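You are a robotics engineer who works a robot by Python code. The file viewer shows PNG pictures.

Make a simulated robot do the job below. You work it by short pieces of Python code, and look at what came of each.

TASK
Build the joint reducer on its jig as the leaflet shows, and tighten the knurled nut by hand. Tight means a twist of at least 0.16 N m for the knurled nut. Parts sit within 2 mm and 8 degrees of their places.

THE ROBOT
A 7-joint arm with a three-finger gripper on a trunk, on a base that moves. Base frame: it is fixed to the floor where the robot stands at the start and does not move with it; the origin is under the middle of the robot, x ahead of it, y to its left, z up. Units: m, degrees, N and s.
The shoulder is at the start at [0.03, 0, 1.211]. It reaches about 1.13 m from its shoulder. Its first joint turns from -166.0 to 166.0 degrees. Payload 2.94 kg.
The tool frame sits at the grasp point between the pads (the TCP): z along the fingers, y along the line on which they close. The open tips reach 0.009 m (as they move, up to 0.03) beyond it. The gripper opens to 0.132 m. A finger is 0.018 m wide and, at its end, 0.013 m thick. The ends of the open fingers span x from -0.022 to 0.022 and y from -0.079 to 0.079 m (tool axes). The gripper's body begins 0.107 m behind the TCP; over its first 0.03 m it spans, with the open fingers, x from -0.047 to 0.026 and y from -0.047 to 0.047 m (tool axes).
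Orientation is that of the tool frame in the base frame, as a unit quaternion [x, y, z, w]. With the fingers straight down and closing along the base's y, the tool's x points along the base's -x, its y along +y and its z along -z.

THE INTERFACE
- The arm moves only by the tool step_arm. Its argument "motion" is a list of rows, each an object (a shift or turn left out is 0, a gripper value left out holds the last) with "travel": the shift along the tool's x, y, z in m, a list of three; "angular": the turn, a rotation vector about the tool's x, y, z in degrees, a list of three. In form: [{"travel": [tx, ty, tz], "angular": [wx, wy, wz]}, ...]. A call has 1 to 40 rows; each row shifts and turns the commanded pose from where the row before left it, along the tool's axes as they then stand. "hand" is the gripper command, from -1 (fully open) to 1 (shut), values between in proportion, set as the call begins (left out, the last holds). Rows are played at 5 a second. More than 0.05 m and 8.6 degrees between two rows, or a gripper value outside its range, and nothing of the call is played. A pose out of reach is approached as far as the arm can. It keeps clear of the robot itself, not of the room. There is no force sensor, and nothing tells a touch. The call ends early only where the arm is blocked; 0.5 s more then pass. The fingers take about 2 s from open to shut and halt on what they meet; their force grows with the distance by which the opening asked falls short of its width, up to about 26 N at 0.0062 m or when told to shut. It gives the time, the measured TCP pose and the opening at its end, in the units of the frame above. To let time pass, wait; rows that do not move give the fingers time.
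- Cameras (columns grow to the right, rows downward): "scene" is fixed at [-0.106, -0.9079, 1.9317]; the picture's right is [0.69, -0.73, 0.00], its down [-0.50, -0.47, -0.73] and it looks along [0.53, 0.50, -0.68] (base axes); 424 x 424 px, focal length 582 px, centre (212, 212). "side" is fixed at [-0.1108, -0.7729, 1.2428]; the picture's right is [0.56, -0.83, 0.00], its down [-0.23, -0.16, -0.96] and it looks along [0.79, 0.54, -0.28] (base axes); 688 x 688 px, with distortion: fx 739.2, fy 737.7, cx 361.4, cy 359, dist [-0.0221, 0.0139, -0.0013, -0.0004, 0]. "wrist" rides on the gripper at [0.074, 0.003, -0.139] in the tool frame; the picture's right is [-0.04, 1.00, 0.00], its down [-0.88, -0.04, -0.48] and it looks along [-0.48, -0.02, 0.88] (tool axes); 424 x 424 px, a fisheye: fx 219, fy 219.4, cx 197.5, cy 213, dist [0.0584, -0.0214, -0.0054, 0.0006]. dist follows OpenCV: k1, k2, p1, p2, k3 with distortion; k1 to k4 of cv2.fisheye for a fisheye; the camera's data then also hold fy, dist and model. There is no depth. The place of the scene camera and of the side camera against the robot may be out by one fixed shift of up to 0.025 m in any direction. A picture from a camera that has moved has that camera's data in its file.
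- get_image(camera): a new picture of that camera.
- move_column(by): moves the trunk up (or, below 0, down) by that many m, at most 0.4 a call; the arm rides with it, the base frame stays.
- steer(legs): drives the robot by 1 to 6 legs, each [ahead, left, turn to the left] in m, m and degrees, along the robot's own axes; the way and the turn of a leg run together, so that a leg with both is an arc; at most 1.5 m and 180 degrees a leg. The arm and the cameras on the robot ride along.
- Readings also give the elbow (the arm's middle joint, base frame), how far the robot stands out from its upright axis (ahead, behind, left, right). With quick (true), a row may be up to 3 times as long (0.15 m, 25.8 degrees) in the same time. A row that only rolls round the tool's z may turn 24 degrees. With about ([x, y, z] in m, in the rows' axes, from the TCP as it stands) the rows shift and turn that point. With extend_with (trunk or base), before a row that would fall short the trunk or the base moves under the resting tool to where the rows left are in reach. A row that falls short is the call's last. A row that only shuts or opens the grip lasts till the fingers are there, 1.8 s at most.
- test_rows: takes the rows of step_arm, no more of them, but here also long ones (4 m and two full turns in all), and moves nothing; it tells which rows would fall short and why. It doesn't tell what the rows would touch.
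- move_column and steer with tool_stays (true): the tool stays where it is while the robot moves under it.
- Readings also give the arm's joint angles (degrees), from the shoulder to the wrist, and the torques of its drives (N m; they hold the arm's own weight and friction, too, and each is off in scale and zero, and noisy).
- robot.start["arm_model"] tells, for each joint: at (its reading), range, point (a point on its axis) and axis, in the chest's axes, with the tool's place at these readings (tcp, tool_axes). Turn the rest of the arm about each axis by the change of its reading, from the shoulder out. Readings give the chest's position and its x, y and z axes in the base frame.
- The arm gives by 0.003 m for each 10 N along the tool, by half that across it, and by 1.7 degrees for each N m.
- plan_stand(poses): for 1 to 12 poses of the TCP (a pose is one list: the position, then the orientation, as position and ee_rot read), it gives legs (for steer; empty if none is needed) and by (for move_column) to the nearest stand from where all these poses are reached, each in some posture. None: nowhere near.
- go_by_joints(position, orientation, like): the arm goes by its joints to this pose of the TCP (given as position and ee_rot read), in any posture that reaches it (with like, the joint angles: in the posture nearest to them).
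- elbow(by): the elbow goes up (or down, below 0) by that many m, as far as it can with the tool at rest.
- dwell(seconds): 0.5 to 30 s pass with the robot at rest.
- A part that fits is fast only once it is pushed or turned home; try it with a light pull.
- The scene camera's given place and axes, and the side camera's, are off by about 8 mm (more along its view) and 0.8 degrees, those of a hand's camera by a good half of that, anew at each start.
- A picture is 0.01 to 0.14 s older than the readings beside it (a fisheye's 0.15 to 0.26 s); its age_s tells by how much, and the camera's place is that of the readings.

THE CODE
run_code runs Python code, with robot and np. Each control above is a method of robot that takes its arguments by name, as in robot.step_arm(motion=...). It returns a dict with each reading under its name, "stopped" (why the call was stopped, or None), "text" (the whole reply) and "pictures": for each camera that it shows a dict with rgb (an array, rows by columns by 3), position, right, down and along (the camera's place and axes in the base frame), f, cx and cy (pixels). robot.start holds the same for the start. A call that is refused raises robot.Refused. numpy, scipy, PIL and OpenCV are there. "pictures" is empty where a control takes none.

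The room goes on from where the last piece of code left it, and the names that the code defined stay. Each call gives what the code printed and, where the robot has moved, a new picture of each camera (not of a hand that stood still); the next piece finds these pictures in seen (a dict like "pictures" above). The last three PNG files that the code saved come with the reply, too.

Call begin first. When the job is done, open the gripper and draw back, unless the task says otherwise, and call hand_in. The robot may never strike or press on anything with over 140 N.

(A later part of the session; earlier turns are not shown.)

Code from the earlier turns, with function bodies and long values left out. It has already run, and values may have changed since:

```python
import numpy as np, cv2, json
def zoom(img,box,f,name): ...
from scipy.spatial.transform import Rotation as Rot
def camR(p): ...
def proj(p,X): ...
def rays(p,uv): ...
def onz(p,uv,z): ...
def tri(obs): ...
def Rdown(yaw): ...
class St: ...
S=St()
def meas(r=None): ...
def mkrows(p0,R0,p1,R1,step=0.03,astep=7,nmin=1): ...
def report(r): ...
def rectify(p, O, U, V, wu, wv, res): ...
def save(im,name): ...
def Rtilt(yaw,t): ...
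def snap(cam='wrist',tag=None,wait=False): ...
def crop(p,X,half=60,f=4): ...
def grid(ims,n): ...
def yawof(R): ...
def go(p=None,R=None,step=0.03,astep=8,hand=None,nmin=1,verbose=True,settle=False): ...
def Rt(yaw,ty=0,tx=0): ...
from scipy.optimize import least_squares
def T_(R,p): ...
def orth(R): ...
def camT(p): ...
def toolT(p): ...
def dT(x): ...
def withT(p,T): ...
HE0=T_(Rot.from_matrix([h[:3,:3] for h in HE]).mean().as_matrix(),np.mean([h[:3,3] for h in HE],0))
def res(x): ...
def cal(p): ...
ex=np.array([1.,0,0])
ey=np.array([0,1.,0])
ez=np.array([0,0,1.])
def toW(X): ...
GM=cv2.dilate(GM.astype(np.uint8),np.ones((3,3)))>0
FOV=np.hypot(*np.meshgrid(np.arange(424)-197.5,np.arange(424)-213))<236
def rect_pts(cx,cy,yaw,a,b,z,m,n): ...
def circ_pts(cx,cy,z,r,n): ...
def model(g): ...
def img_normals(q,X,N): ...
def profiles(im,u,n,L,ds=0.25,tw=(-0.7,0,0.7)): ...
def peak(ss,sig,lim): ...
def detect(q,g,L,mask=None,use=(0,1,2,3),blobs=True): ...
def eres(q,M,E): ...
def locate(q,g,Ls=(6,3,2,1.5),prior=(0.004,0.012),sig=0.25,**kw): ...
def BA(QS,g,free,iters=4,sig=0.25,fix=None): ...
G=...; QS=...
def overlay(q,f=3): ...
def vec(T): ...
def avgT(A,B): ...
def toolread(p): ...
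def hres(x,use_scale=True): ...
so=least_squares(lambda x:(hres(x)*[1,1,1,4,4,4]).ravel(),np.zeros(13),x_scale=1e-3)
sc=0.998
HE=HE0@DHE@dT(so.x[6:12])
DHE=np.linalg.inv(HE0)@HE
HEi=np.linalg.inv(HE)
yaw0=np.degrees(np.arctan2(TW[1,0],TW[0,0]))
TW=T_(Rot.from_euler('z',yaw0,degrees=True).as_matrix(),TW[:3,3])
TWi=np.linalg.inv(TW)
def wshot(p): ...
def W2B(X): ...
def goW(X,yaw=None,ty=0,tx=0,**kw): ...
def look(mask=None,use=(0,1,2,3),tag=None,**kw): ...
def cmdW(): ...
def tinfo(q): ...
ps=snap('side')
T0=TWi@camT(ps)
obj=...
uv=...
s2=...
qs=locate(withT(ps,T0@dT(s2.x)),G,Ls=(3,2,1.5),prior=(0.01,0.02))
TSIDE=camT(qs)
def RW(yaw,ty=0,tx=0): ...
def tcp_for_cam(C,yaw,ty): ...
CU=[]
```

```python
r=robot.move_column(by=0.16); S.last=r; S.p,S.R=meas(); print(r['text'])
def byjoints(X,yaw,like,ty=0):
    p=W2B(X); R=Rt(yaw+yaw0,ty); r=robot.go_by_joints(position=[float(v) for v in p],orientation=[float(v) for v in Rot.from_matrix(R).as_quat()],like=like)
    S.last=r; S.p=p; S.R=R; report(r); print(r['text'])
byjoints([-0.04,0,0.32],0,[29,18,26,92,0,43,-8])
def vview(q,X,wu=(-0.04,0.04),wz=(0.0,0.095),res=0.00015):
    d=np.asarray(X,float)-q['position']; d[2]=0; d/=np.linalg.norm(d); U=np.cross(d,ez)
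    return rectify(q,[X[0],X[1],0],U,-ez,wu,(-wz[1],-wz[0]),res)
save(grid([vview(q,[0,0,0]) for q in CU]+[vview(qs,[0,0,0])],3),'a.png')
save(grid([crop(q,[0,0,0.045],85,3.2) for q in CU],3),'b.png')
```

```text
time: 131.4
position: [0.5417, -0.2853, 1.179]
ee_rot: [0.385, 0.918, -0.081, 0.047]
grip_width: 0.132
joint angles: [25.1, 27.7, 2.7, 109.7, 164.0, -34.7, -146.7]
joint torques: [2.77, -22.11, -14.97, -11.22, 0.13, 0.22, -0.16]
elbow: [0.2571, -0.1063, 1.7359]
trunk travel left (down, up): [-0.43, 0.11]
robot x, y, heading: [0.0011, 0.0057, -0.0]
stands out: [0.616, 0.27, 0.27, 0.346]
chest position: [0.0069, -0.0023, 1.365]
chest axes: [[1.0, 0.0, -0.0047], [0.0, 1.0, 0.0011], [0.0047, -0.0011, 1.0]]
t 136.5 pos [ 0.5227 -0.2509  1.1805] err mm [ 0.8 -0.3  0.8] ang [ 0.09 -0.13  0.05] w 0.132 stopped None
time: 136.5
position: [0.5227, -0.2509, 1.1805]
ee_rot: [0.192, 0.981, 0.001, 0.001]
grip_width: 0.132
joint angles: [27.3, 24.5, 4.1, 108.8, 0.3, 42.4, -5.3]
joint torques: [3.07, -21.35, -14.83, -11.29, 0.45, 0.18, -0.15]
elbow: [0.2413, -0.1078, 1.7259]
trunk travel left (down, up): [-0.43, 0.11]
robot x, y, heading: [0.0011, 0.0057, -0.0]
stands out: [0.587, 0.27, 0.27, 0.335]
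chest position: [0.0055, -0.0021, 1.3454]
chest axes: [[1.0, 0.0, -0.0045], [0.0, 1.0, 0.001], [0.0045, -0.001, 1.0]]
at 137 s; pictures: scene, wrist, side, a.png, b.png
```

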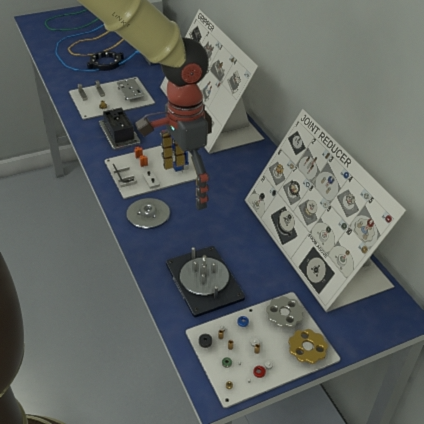

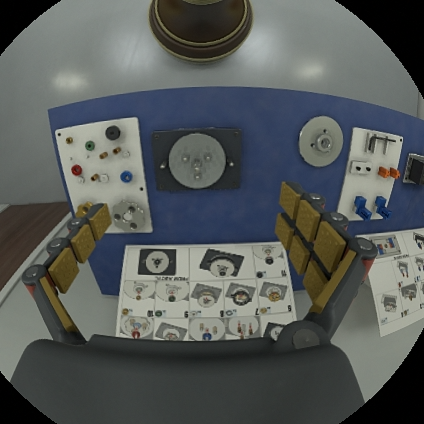

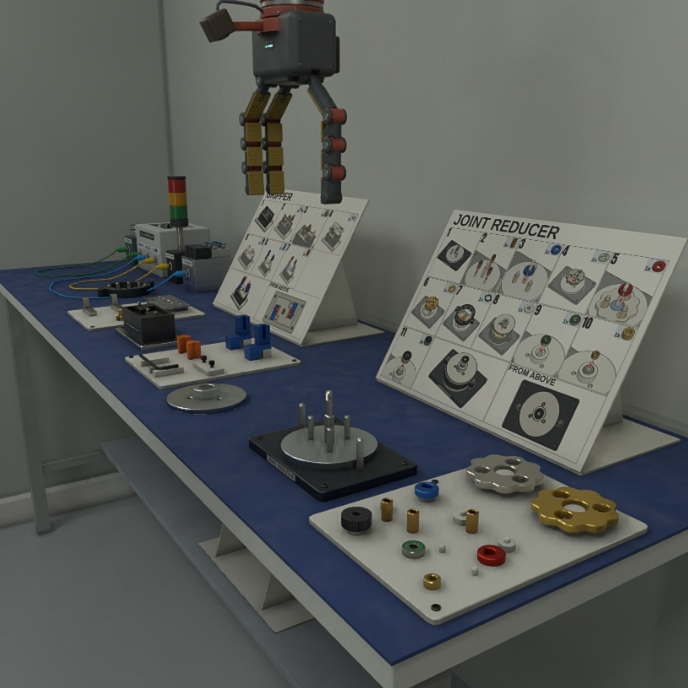

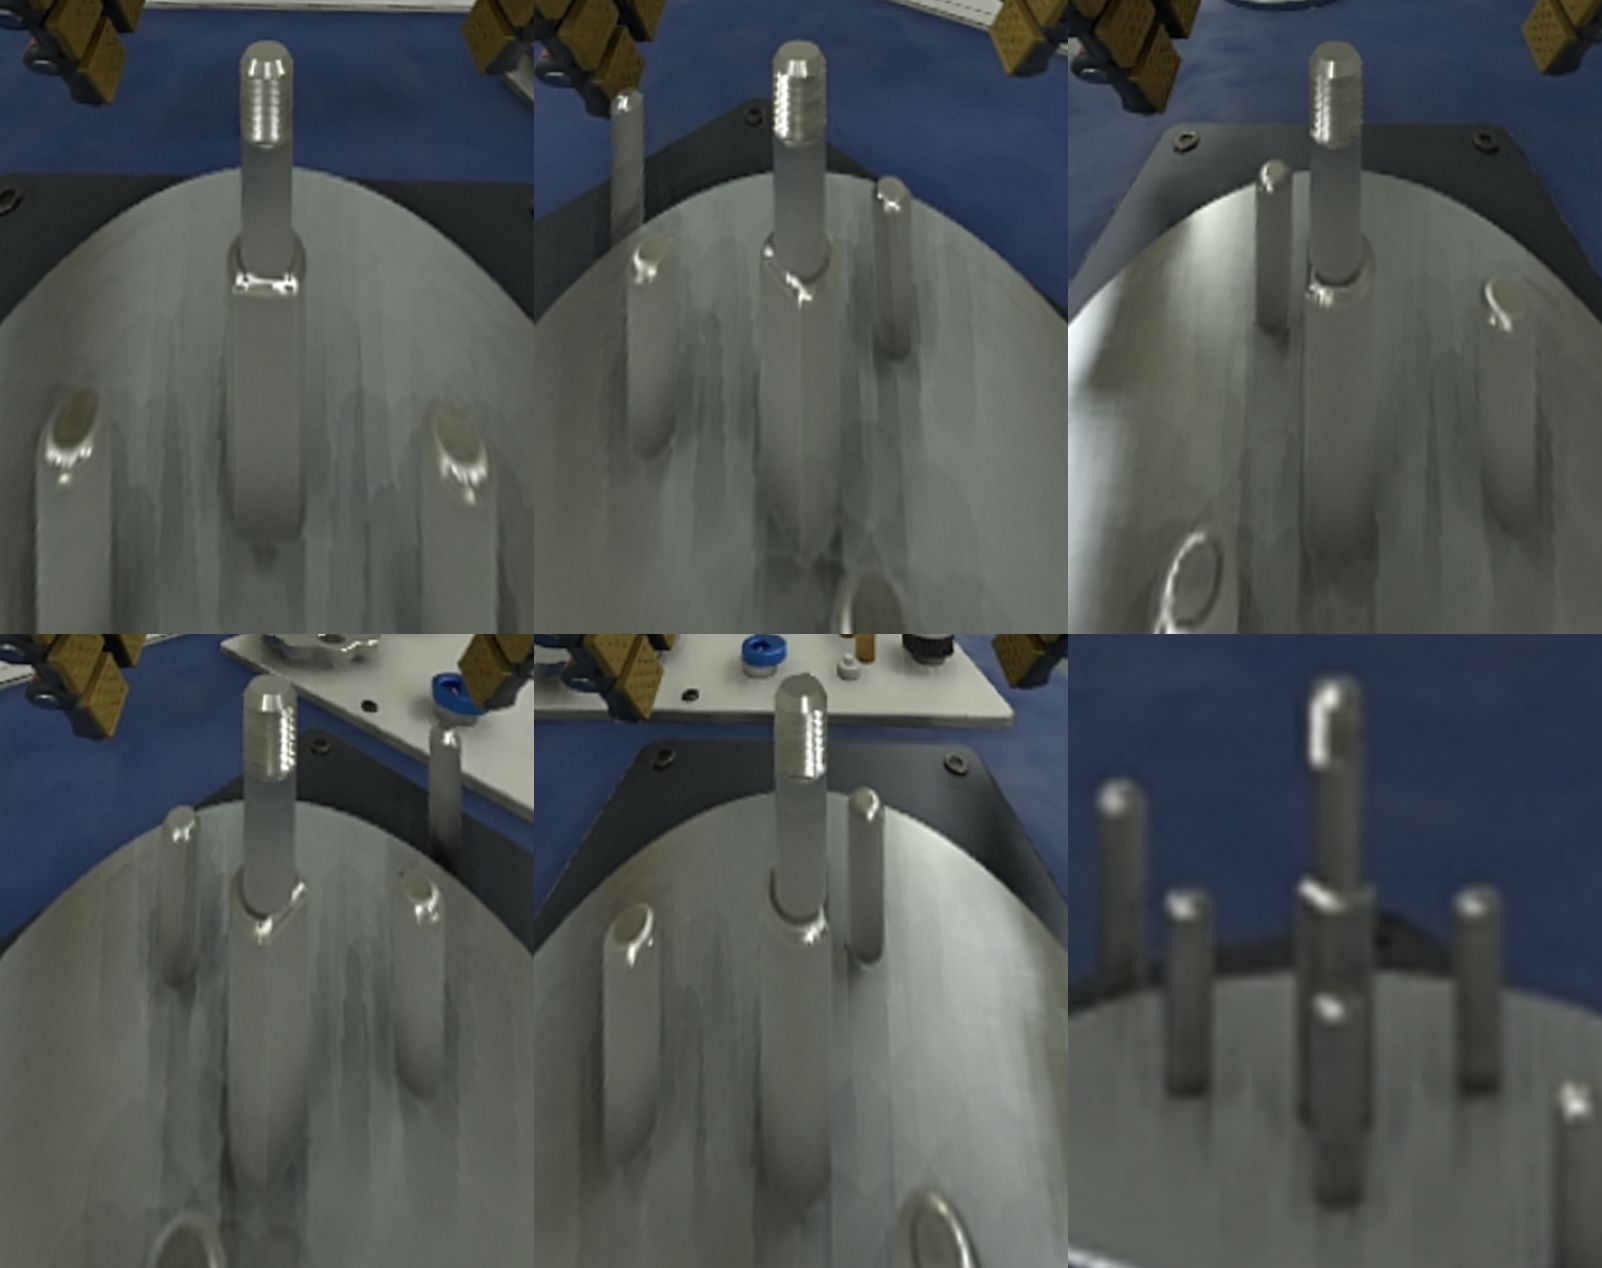

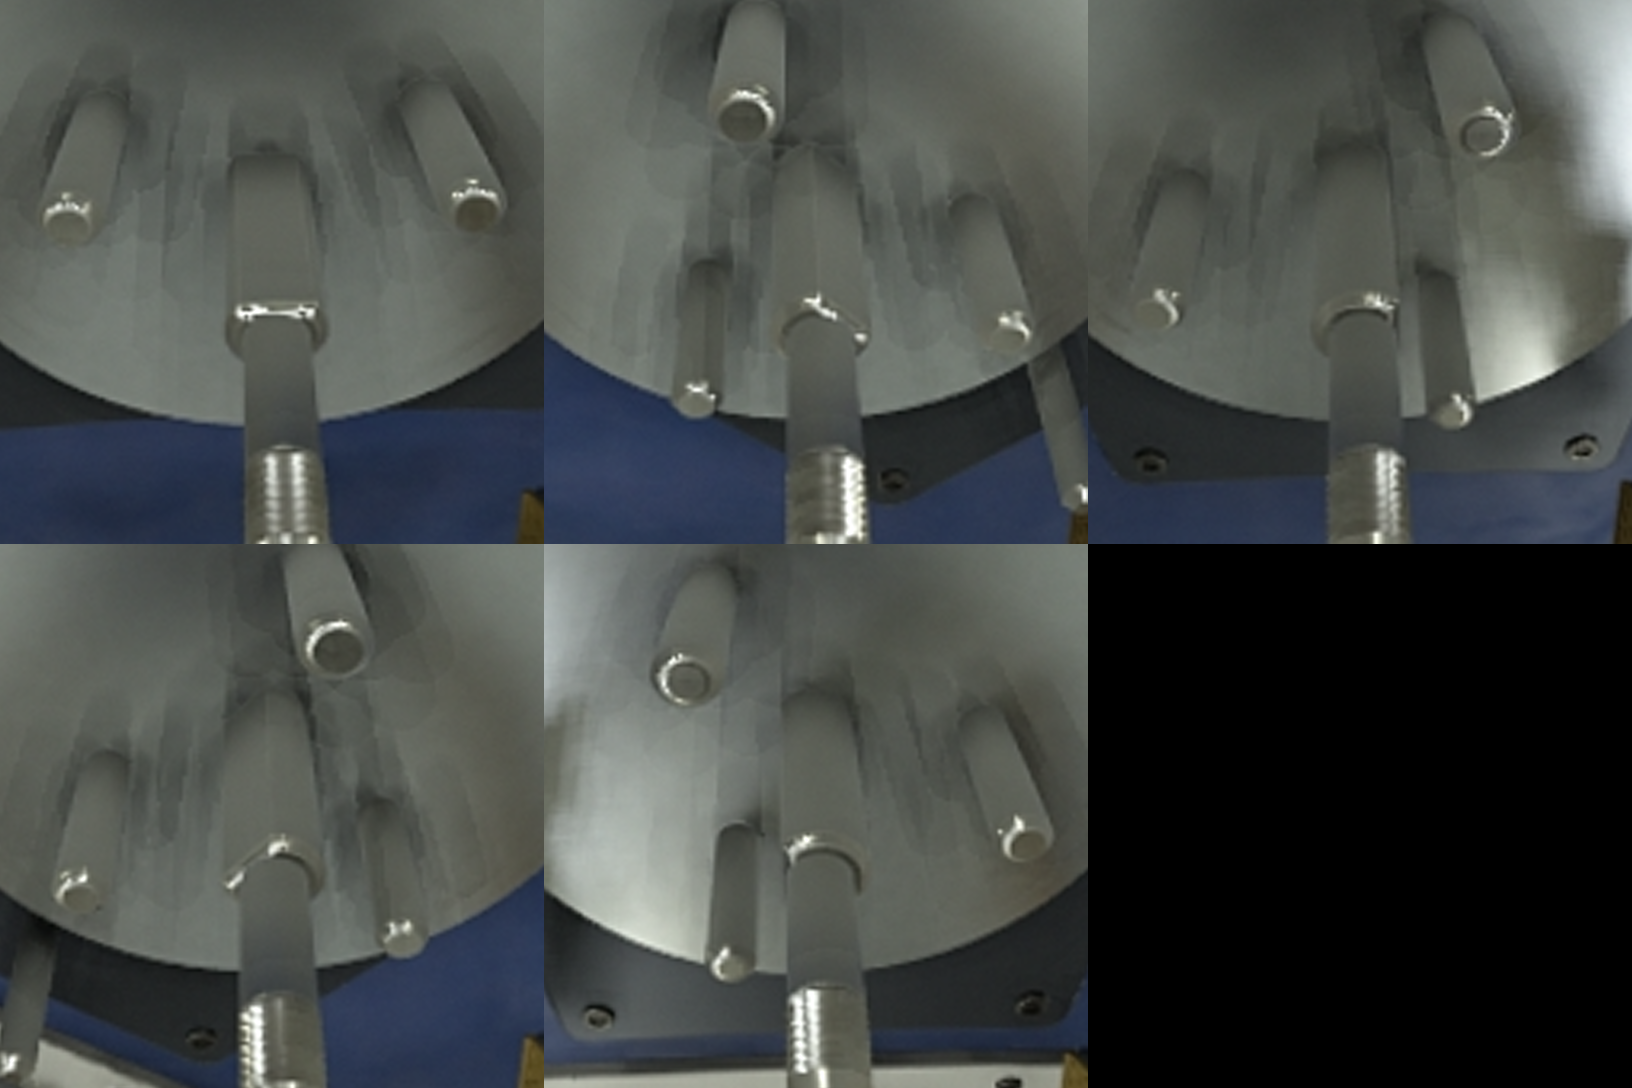

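```python
def uncrop(q,X,half,f,xy):
    u,v=proj(q,X)[0]; return np.array([xy[0]/f+u-half,xy[1]/f+v-half])
obs={'a':[(68,226),(200,122),(396,133),(80,352),(187,423)],'b':[(477,211),(464,336),(364,414),(338,107),(142,137)],'c':[None,(151,402),(67,315),(403,396),(479,299)]}
for n,o in obs.items():
    X,e=tri([(q,uncrop(q,[0,0,0.045],85,3.2,xy)) for q,xy in zip(CU,o) if xy]); print(n,X*1000,np.hypot(*X[:2])*1000,np.degrees(np.arctan2(X[1],X[0])),e)
def cyl(cx,cy,r,z,n=60): return circ_pts(cx,cy,z,r,n)[0]
def cropdraw(q,X,half,f,curves,col=(255,0,0),dots=True):
    im=crop(q,X,half,f).copy(); u,v=proj(q,X)[0]
    for c in curves:
        uv=(proj(q,c)-[u-half,v-half])*f
        for a in uv: cv2.circle(im,(int(round(a[0]*8)),int(round(a[1]*8))),6,col,-1,cv2.LINE_AA,3)
    return im
ims=[rectify(q,(0,0,0.051),-ey,-ex,(-0.035,0.035),(-0.035,0.035),0.000125) for q in CU]
save(grid(ims+[np.median(ims,0)],3),'a.png')
# outer pins
for sy in (-1,1):
    ims=[rectify(q,(0,sy*0.066,0.051),-ey,-ex,(-0.015,0.015),(-0.015,0.015),0.000125) for q in CU+[QS[i] for i in (0,1,2,5,7,9,10,12,14)]]
    save(grid(ims,7),'b%d.png'%(sy+1))
```

```text
a [-12.7868 -22.0454  50.5416] 25.48530375221832 -120.11458638407763 [array([-0.1, -0.1]), array([-0.5, -1.1]), array([-0.1,  0.9]), array([0.5, 0.1]), array([-0.1,  0. ])]
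b [-12.8221  22.1578  50.4416] 25.600300190242734 120.05682359680655 [array([-0.6, -0.2]), array([-0.3,  0.3]), array([0.1, 0.1]), array([ 0.3, -0.7]), array([-0.1,  0.2])]
c [25.4007  0.0929 50.3411] 25.400829397656114 0.20953742902685032 [array([0.1, 0. ]), array([ 0.5, -0.6]), array([0.5, 0.4]), array([0. , 0.1])]
at 137 s; pictures: a.png, b0.png, b2.png
```

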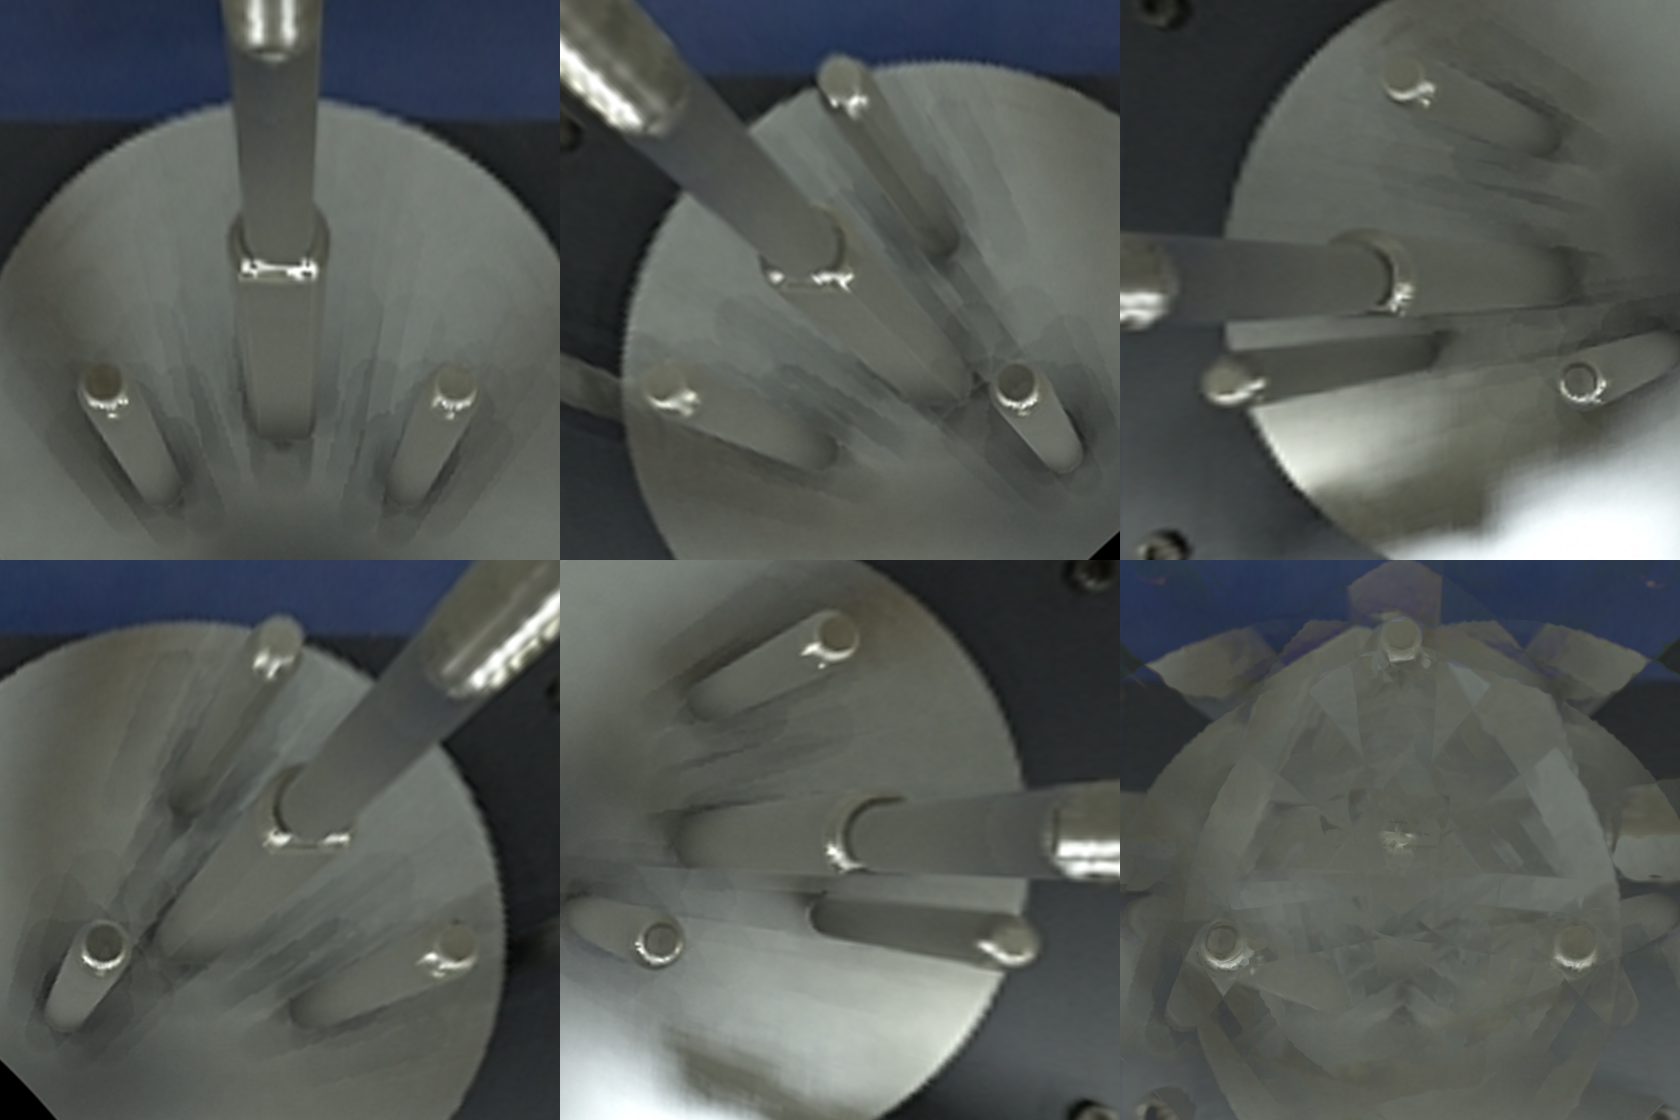

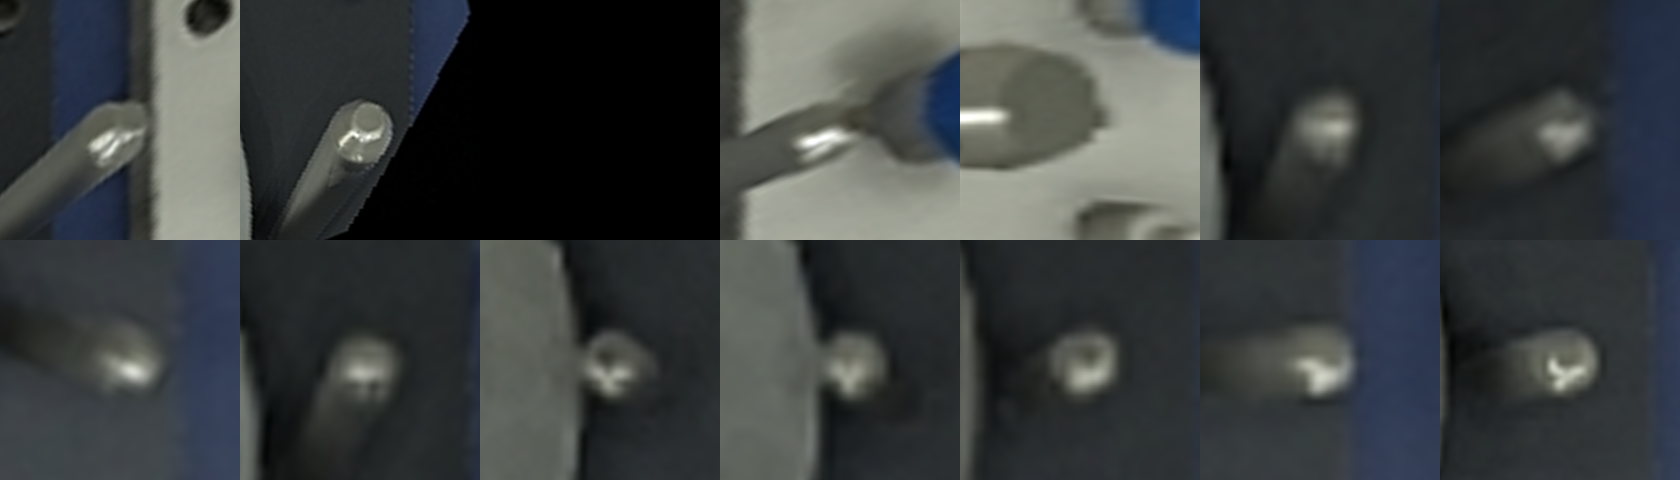

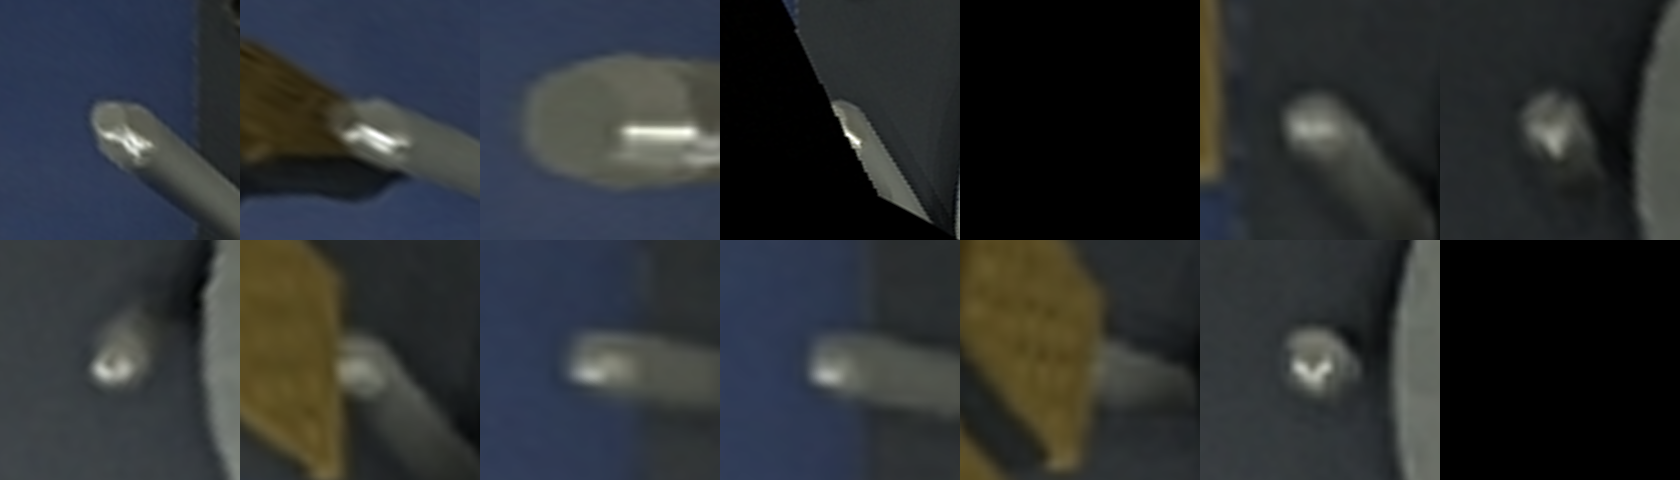

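```python
r=robot.move_column(by=-0.13); S.last=r; S.p,S.R=meas(); 
PINS=np.array([[0.0255*np.cos(a),0.0255*np.sin(a)] for a in np.radians([0,120,-120])])
goW([0.0,-0.2,0.16],0)
TS=[]
for C,yaw,ty in [((-0.04,-0.28,0.158),0,-20),((-0.02,-0.16,0.158),0,-20),((0.09,-0.17,0.19),0,0),((0.09,-0.27,0.19),0,0),((-0.09,-0.22,0.158),0,-20),((-0.04,-0.22,0.19),45,0),((0.03,-0.3,0.19),90,0),((0.13,-0.27,0.19),90,0),((0.13,-0.17,0.19),-90,0),((0.02,-0.17,0.19),-90,0),((-0.05,-0.2,0.19),-90,0)]:
    X=tcp_for_cam(C,yaw,ty)
    goW(X,yaw,ty,settle=True,verbose=False); q=look(tag='tray'); tinfo(q); TS.append(q)
goW([0.0,-0.2,0.12],0)
save(grid([q['rgb'] for q in TS],4),'a.png')
save(rectify(TS[0],(0,-0.22,0.014),-ey,-ex,(-0.1,0.1),(-0.07,0.1),0.00015),'b.png')
```

```text
t 140.6 pos [ 0.4828 -0.4493  1.0181] err mm [-0.5  1.5 -1.6] ang [-0.07  0.25  0.05] w 0.132 stopped None
tool mm [  77.97 -288.24   51.61] -cmd [-0.82  0.55 -2.43] rot [-0.41  0.18 -0.04] rms 0.10 n 108 w 0.132
tool mm [  99.65 -167.37   53.58] -cmd [ 0.86  1.42 -0.47] rot [-0.4   0.16 -0.04] rms 0.11 n 114 w 0.132
tool mm [ 167.9  -178.25   53.35] -cmd [1.83 0.54 1.66] rot [-0.02  0.46  0.13] rms 0.13 n 94 w 0.132
tool mm [ 166.29 -278.46   51.27] -cmd [ 0.22  0.33 -0.41] rot [-0.08  0.36  0.14] rms 0.14 n 98 w 0.132
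tool mm [  27.86 -228.25   54.46] -cmd [-0.93  0.55  0.42] rot [-0.24  0.59 -0.08] rms 0.09 n 166 w 0.132
tool mm [  19.82 -172.77   52.73] -cmd [-0.19 -0.34  1.05] rot [-0.36  0.25 -0.06] rms 0.08 n 205 w 0.132
tool mm [  39.06 -223.82   51.75] -cmd [0.27 0.11 0.07] rot [-0.25  0.23 -0.28] rms 0.12 n 153 w 0.132
tool mm [ 140.3  -192.83   50.11] -cmd [ 1.51  1.11 -1.57] rot [-0.22  0.34 -0.29] rms 0.13 n 150 w 0.132
tool mm [ 120.3  -246.97   51.57] -cmd [-0.91 -0.91 -0.11] rot [-0.14  0.16 -0.08] rms 0.16 n 136 w 0.132
tool mm [  13.17 -246.86   53.22] -cmd [ 1.96 -0.79  1.54] rot [-0.14  0.12 -0.09] rms 0.13 n 156 w 0.132
tool mm [ -60.17 -276.53   53.41] -cmd [-1.37 -0.46  1.72] rot [-0.14  0.08 -0.04] rms 0.16 n 130 w 0.132
t 171.5 pos [ 0.4855 -0.4504  0.9817] err mm [2.2 0.4 2. ] ang [-0.25  0.52 -0.17] w 0.132 stopped None
at 171 s; pictures: scene, wrist, side, a.png, b.png
```

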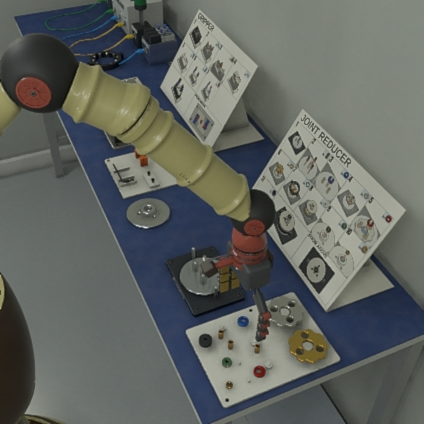

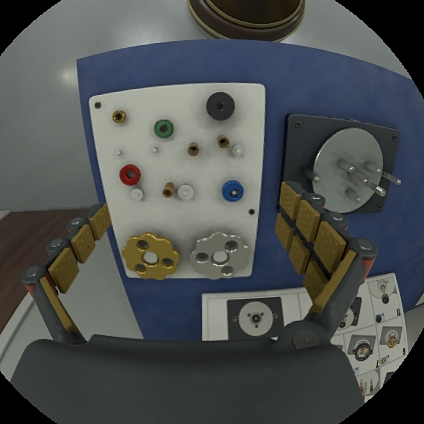

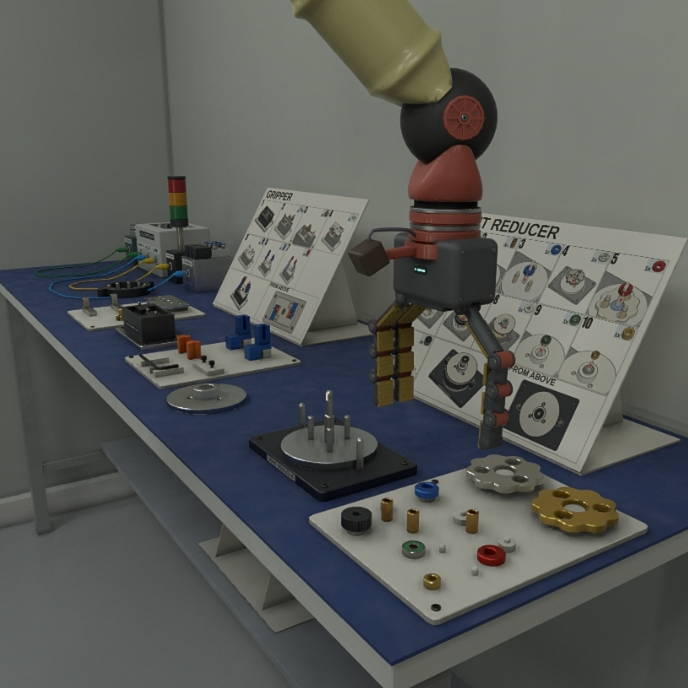

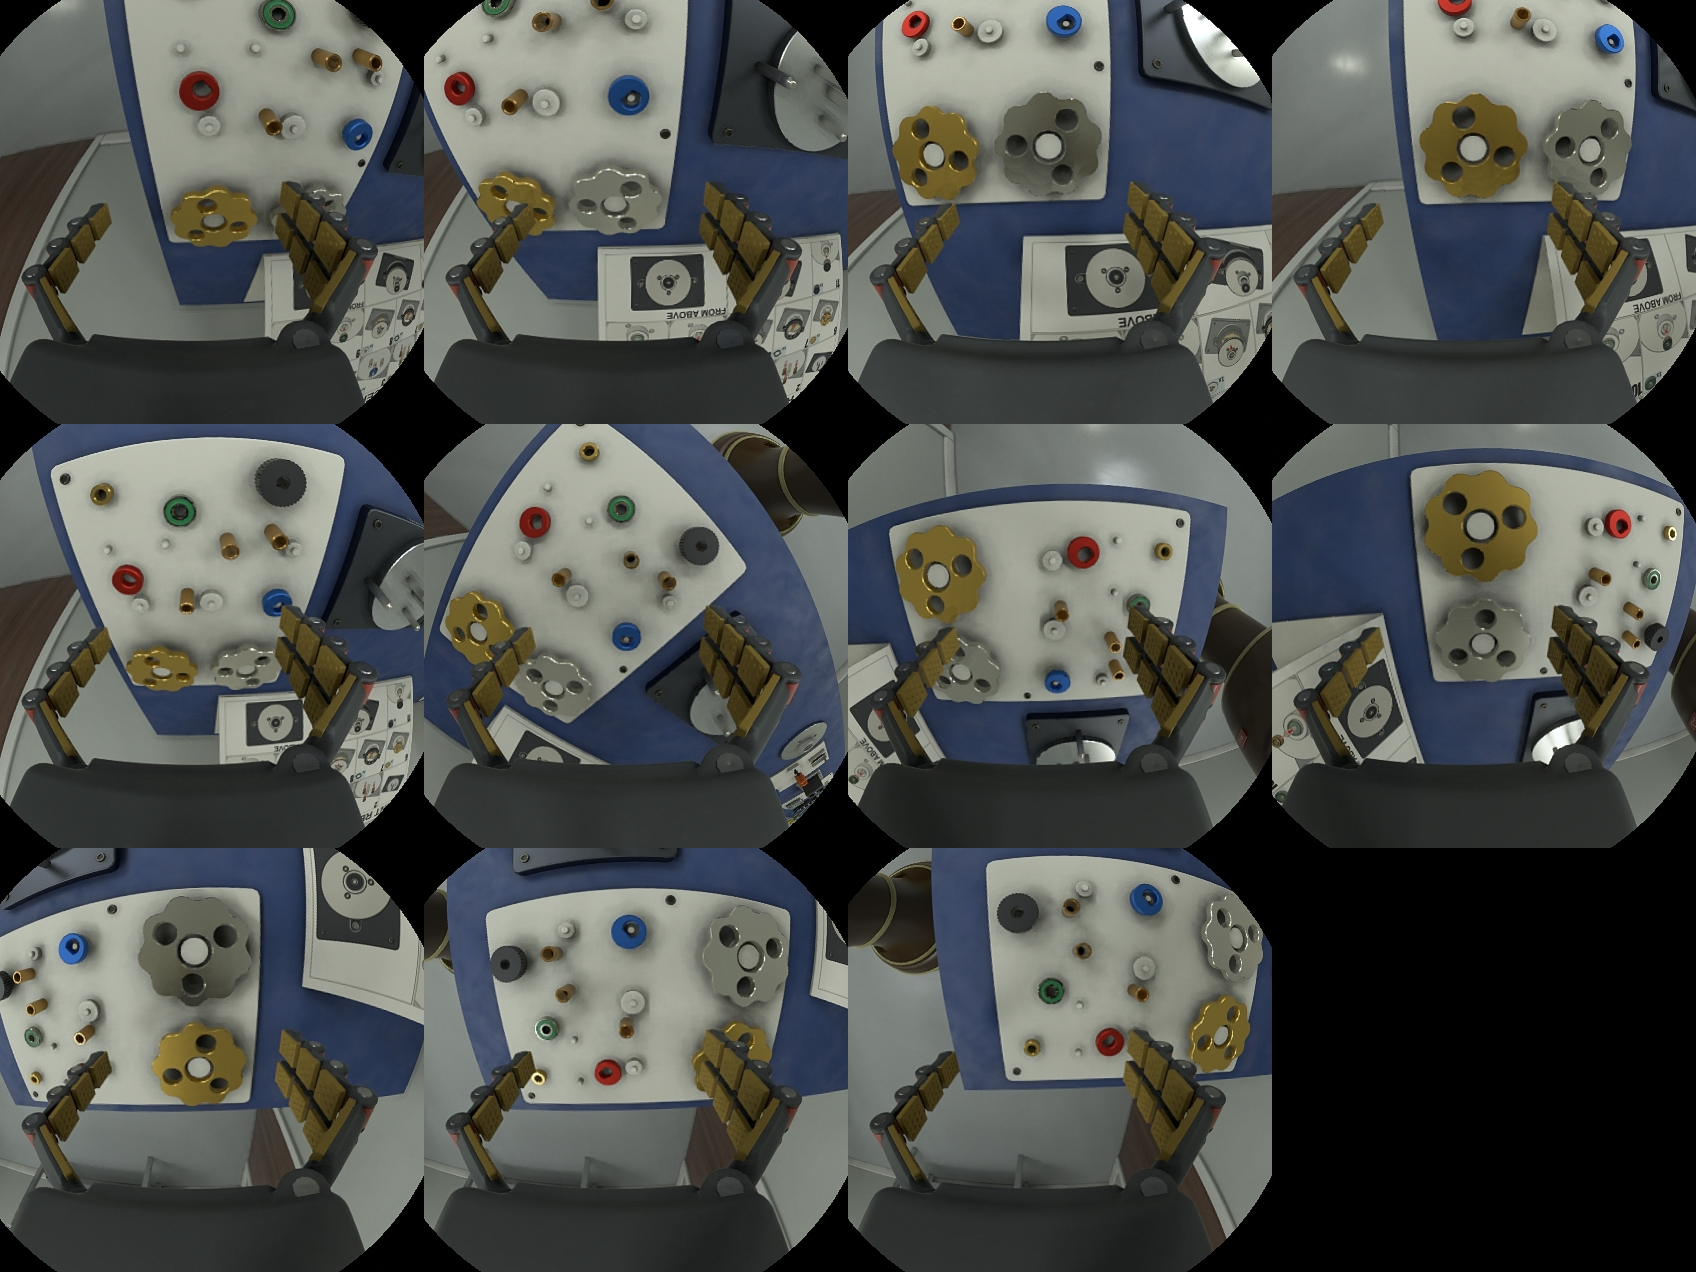

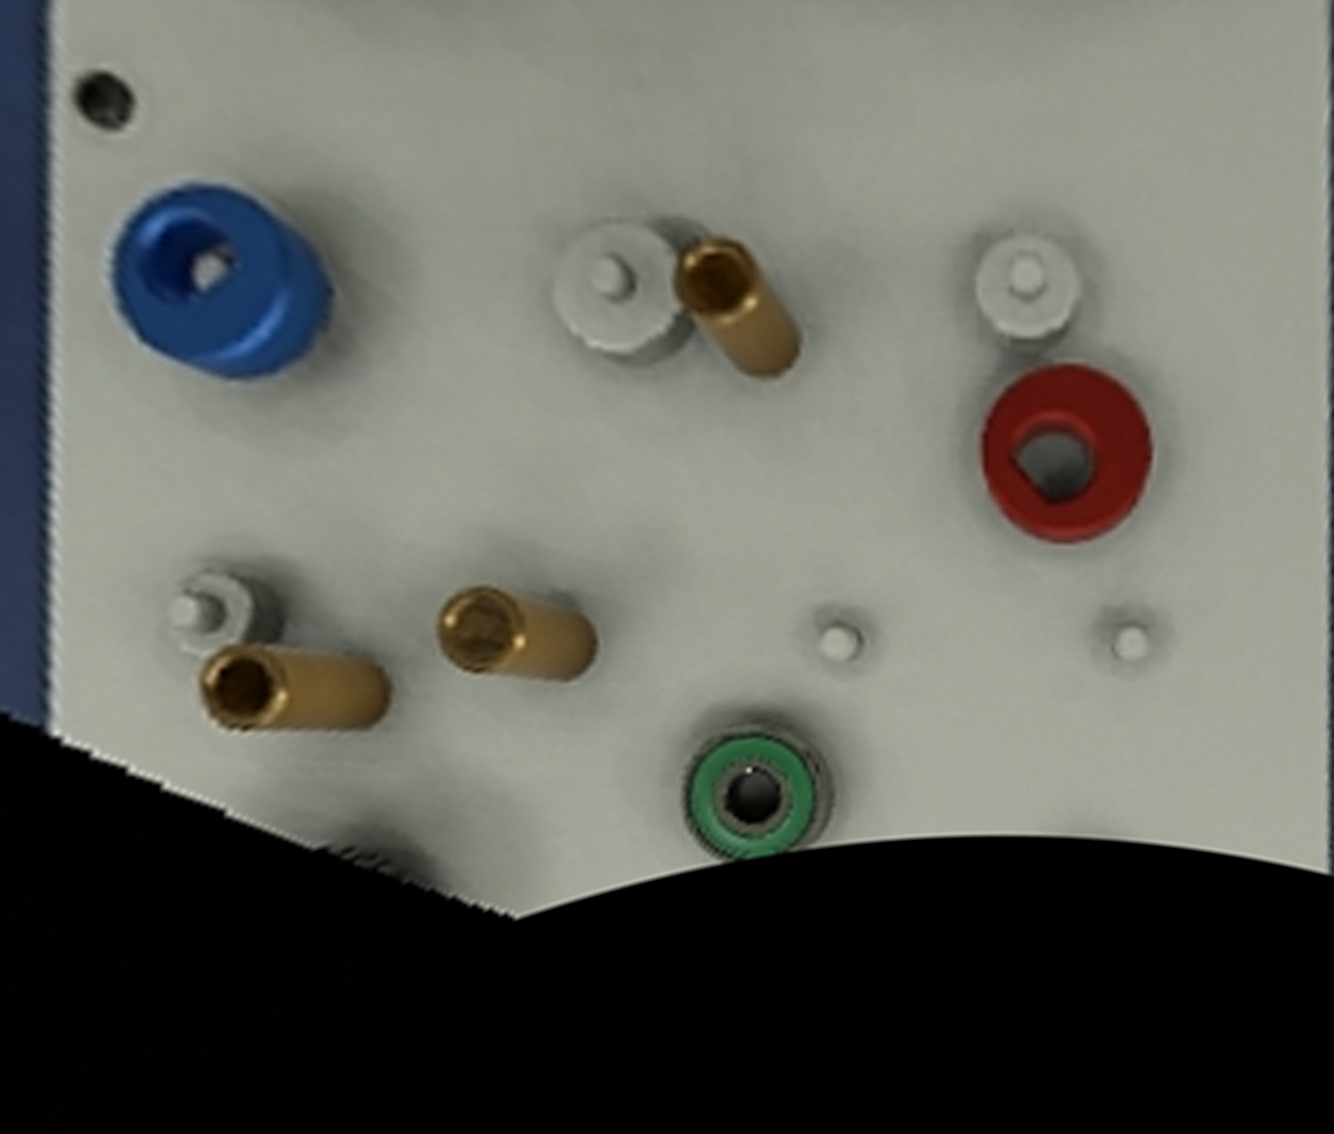

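```python
def sil_pts(C,cx,cy,r,z0,z1,n=40,ch=0.0):
    # silhouette of an upright cylinder seen from C (above): returns points, horizontal normals, kind(0 top,1 bottom)
    t=np.arange(n)*2*np.pi/n; N=np.stack([np.cos(t),np.sin(t),0*t],1); P0=N*r+[cx,cy,0]
    d=C-P0; d[:,2]=0; face=(d*N).sum(1)>0
    X=P0.copy(); X[:,2]=np.where(face,z0,z1); return X,N,face
def cyl_detect(q,c,sigf,L,thr,n=40,mask=None,sel=None):
    X,N,face=sil_pts(q['position'],*c,n=n); u,nn=img_normals(q,X,N); H=q['rgb'].shape[0]
    ok=(u>4).all(1)&(u<H-5).all(1)&(((X-q['position'])@q['along'])>0.03)
    if q['cam']=='wrist':
        ui=np.clip(np.round(u).astype(int),0,423); m=GM if mask is None else mask; ok&=~m[ui[:,1],ui[:,0]]&FOV[ui[:,1],ui[:,0]]
    if sel is not None: ok&=sel(X,N,face)
    if ok.sum()<5: return None
    ss,pr=profiles(q['rgb'].astype(np.float32),u,nn,L+3,tw=(-0.4,0,0.4)); s0,amp,k=peak(ss,-sigf(pr),L); ok&=amp>thr
    return dict(N=N[ok],face=face[ok],u=(u+nn*s0[:,None])[ok],n=nn[ok])
def cyl_res(q,c,E):
    X=E['N']*c[2]+[c[0],c[1],0]; X[:,2]=np.where(E['face'],c[3],c[4]); return ((proj(q,X)-E['u'])*E['n']).sum(1) if len(X) else np.zeros(0)
def cyl_fit(qs_,c,sigf,thr=6,Ls=(4,2.5,1.5,1.2),free=(0,1,2,3,4),**kw):
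    c=np.array(c,float); free=list(free)
    for L in Ls:
        Es=[(q,cyl_detect(q,c,sigf,L,thr,**kw)) for q in qs_]; Es=[(q,E) for q,E in Es if E is not None]
        def f(x):
            cc=c.copy(); cc[free]=x; return np.concatenate([cyl_res(q,cc,E) for q,E in Es])
        so=least_squares(f,c[free],loss='cauchy',f_scale=0.2*L,x_scale=1e-3); c[free]=so.x
    return c,1.48*np.median(np.abs(so.fun)),len(so.fun)
RB=lambda p:p[...,0]-p[...,2]; RG=lambda p:p[...,0]-p[...,1]; BR=lambda p:p[...,2]-p[...,0]; DK=lambda p:-p.mean(-1); NB=lambda p:-p[...,2]; NR=lambda p:-p[...,0]; NG=lambda p:-p[...,1]
V=TS+QS[17:]+[QS[i] for i in (7,8,9,14,15,16)]
q=TS[5]
def ini(uv,z): return onz(q,uv,z)[0][:2]
init={'red':(ini((111,98),0.012),0.013,0.005,0.014,NG),'blue':(ini((202,213),0.018),0.013,0.012,0.021,NR),'nut':(ini((276,122),0.025),0.015,0.012,0.026,DK),
'bear':(ini((197,85),0.010),0.011,0.005,0.012,NR),'spacer':(ini((165,27),0.01),0.007,0.005,0.013,NB),'b1':(ini((207,136),0.015),0.0058,0.005,0.025,NB),'b2':(ini((243,157),0.015),0.0058,0.005,0.025,NB),'b3':(ini((137,155),0.015),0.0058,0.005,0.025,NB)}
PART={}
for n,(xy,r_,z0,z1,sf) in init.items():
    c,e,m=cyl_fit(V,[*xy,r_,z0,z1],sf,thr=12); PART[n]=c; print(n,np.round(c*1000,2),round(e,2),m)
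def topview(q,c,z,h=0.018,res=0.00012): return rectify(q,(c[0],c[1],z),-ey,-ex,(-h,h),(-h,h),res)
def nearviews(c,V,k=5): return sorted(V,key=lambda q:np.linalg.norm(q['position'][:2]-c[:2])+0.3*q['position'][2])[:k]
save(grid([topview(q,PART[n],PART[n][4]+0.0003) for n in ('red','blue','nut','bear','spacer') for q in nearviews(PART[n],V)],5),'a.png')
save(grid([vview(qs,PART[n],(-0.02,0.02),(-0.005,0.04),0.0001) for n in PART],4),'b.png')
```

```text
red [   2.51 -279.98   12.8     6.77   13.18] 0.19 862
blue [  25.96 -155.75   12.83   13.61   20.14] 0.19 933
nut [ -72.11 -170.04   14.76   13.49   24.55] 0.18 709
bear [ -50.02 -232.46   10.68    5.88   12.64] 0.2 782
spacer [ -68.87 -283.14    7.4     6.81   13.57] 0.19 690
b1 [ -26.07 -200.06    5.92    6.74   26.47] 0.23 873
b2 [ -33.84 -167.54    5.95    6.77   26.08] 0.22 792
b3 [  21.72 -232.22    5.85    6.6    26.95] 0.24 871
Traceback (most recent call last):
  File "code22", line 38, in <module>
    save(grid([vview(qs,PART[n],(-0.02,0.02),(-0.005,0.04),0.0001) for n in PART],4),'b.png')
               ~~~~~^^^^^^^^^^^^^^^^^^^^^^^^^^^^^^^^^^^^^^^^^^^^^^
  File "code19", line 8, in vview
    d=np.asarray(X,float)-q['position']; d[2]=0; d/=np.linalg.norm(d); U=np.cross(d,ez)
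      ~~~~~~~~~~~~~~~~~~~^~~~~~~~~~~~~~
ValueError: operands could not be broadcast together with shapes (5,) (3,)
at 171 s; pictures: a.png
```

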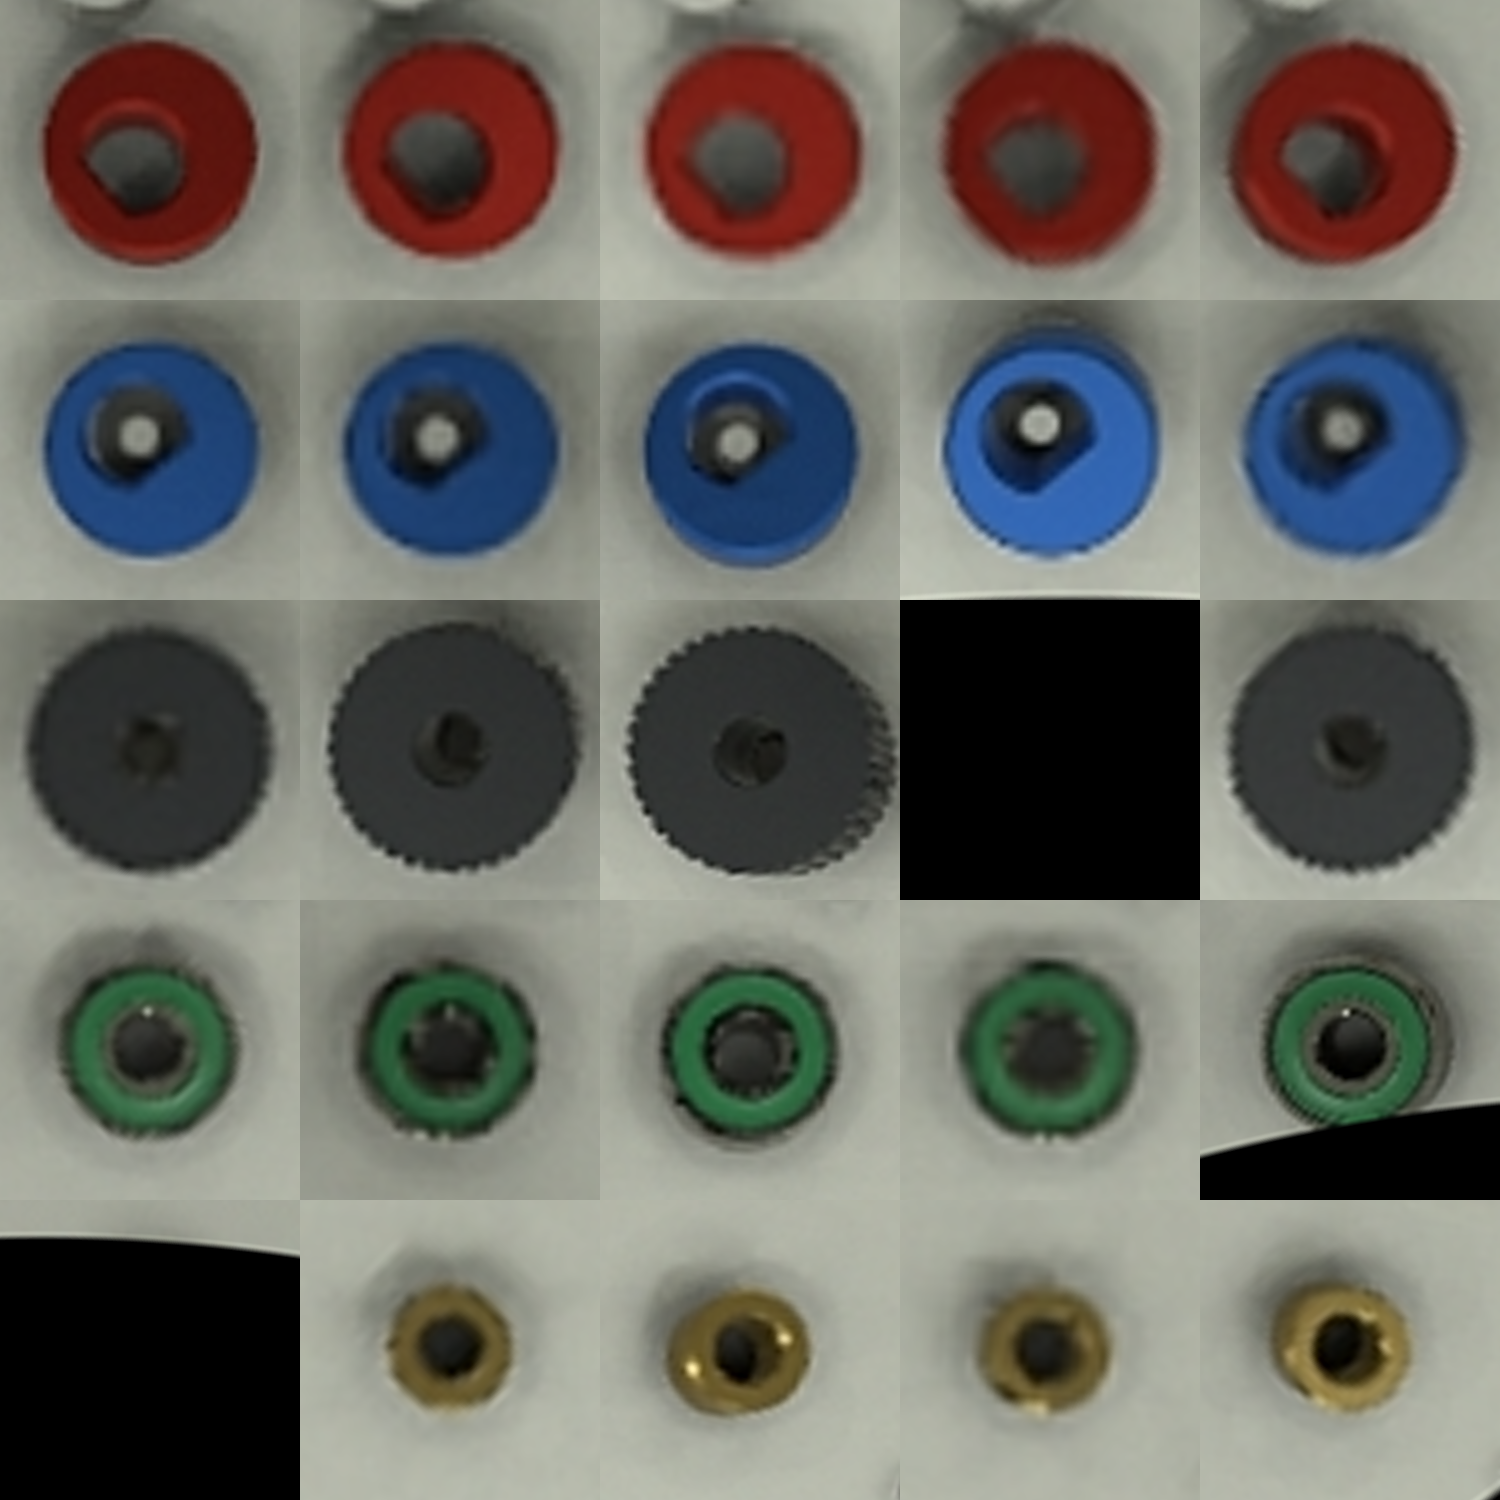

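```python
save(grid([vview(qs,PART[n][:3],(-0.02,0.02),(-0.005,0.04),0.0001) for n in PART],4),'b.png')
SIL=onz(TS[2],(200,145),0.02)[0]; GOL=onz(TS[3],(201,148),0.02)[0]; print(SIL,GOL)
ims=[topview(q,SIL,0.0205,0.052,0.0002) for q in (TS[2],TS[8],TS[3])]+[topview(q,GOL,0.0205,0.052,0.0002) for q in (TS[3],TS[7],TS[8])]
save(grid(ims,3),'a.png')
save(grid([vview(qs,c,(-0.06,0.06),(-0.015,0.05),0.00015) for c in (SIL,GOL)],2),'c.png')
```

```text
[ 0.1235 -0.1704  0.02  ] [ 0.124 -0.27   0.02 ]
at 171 s; pictures: b.png, a.png, c.png
```

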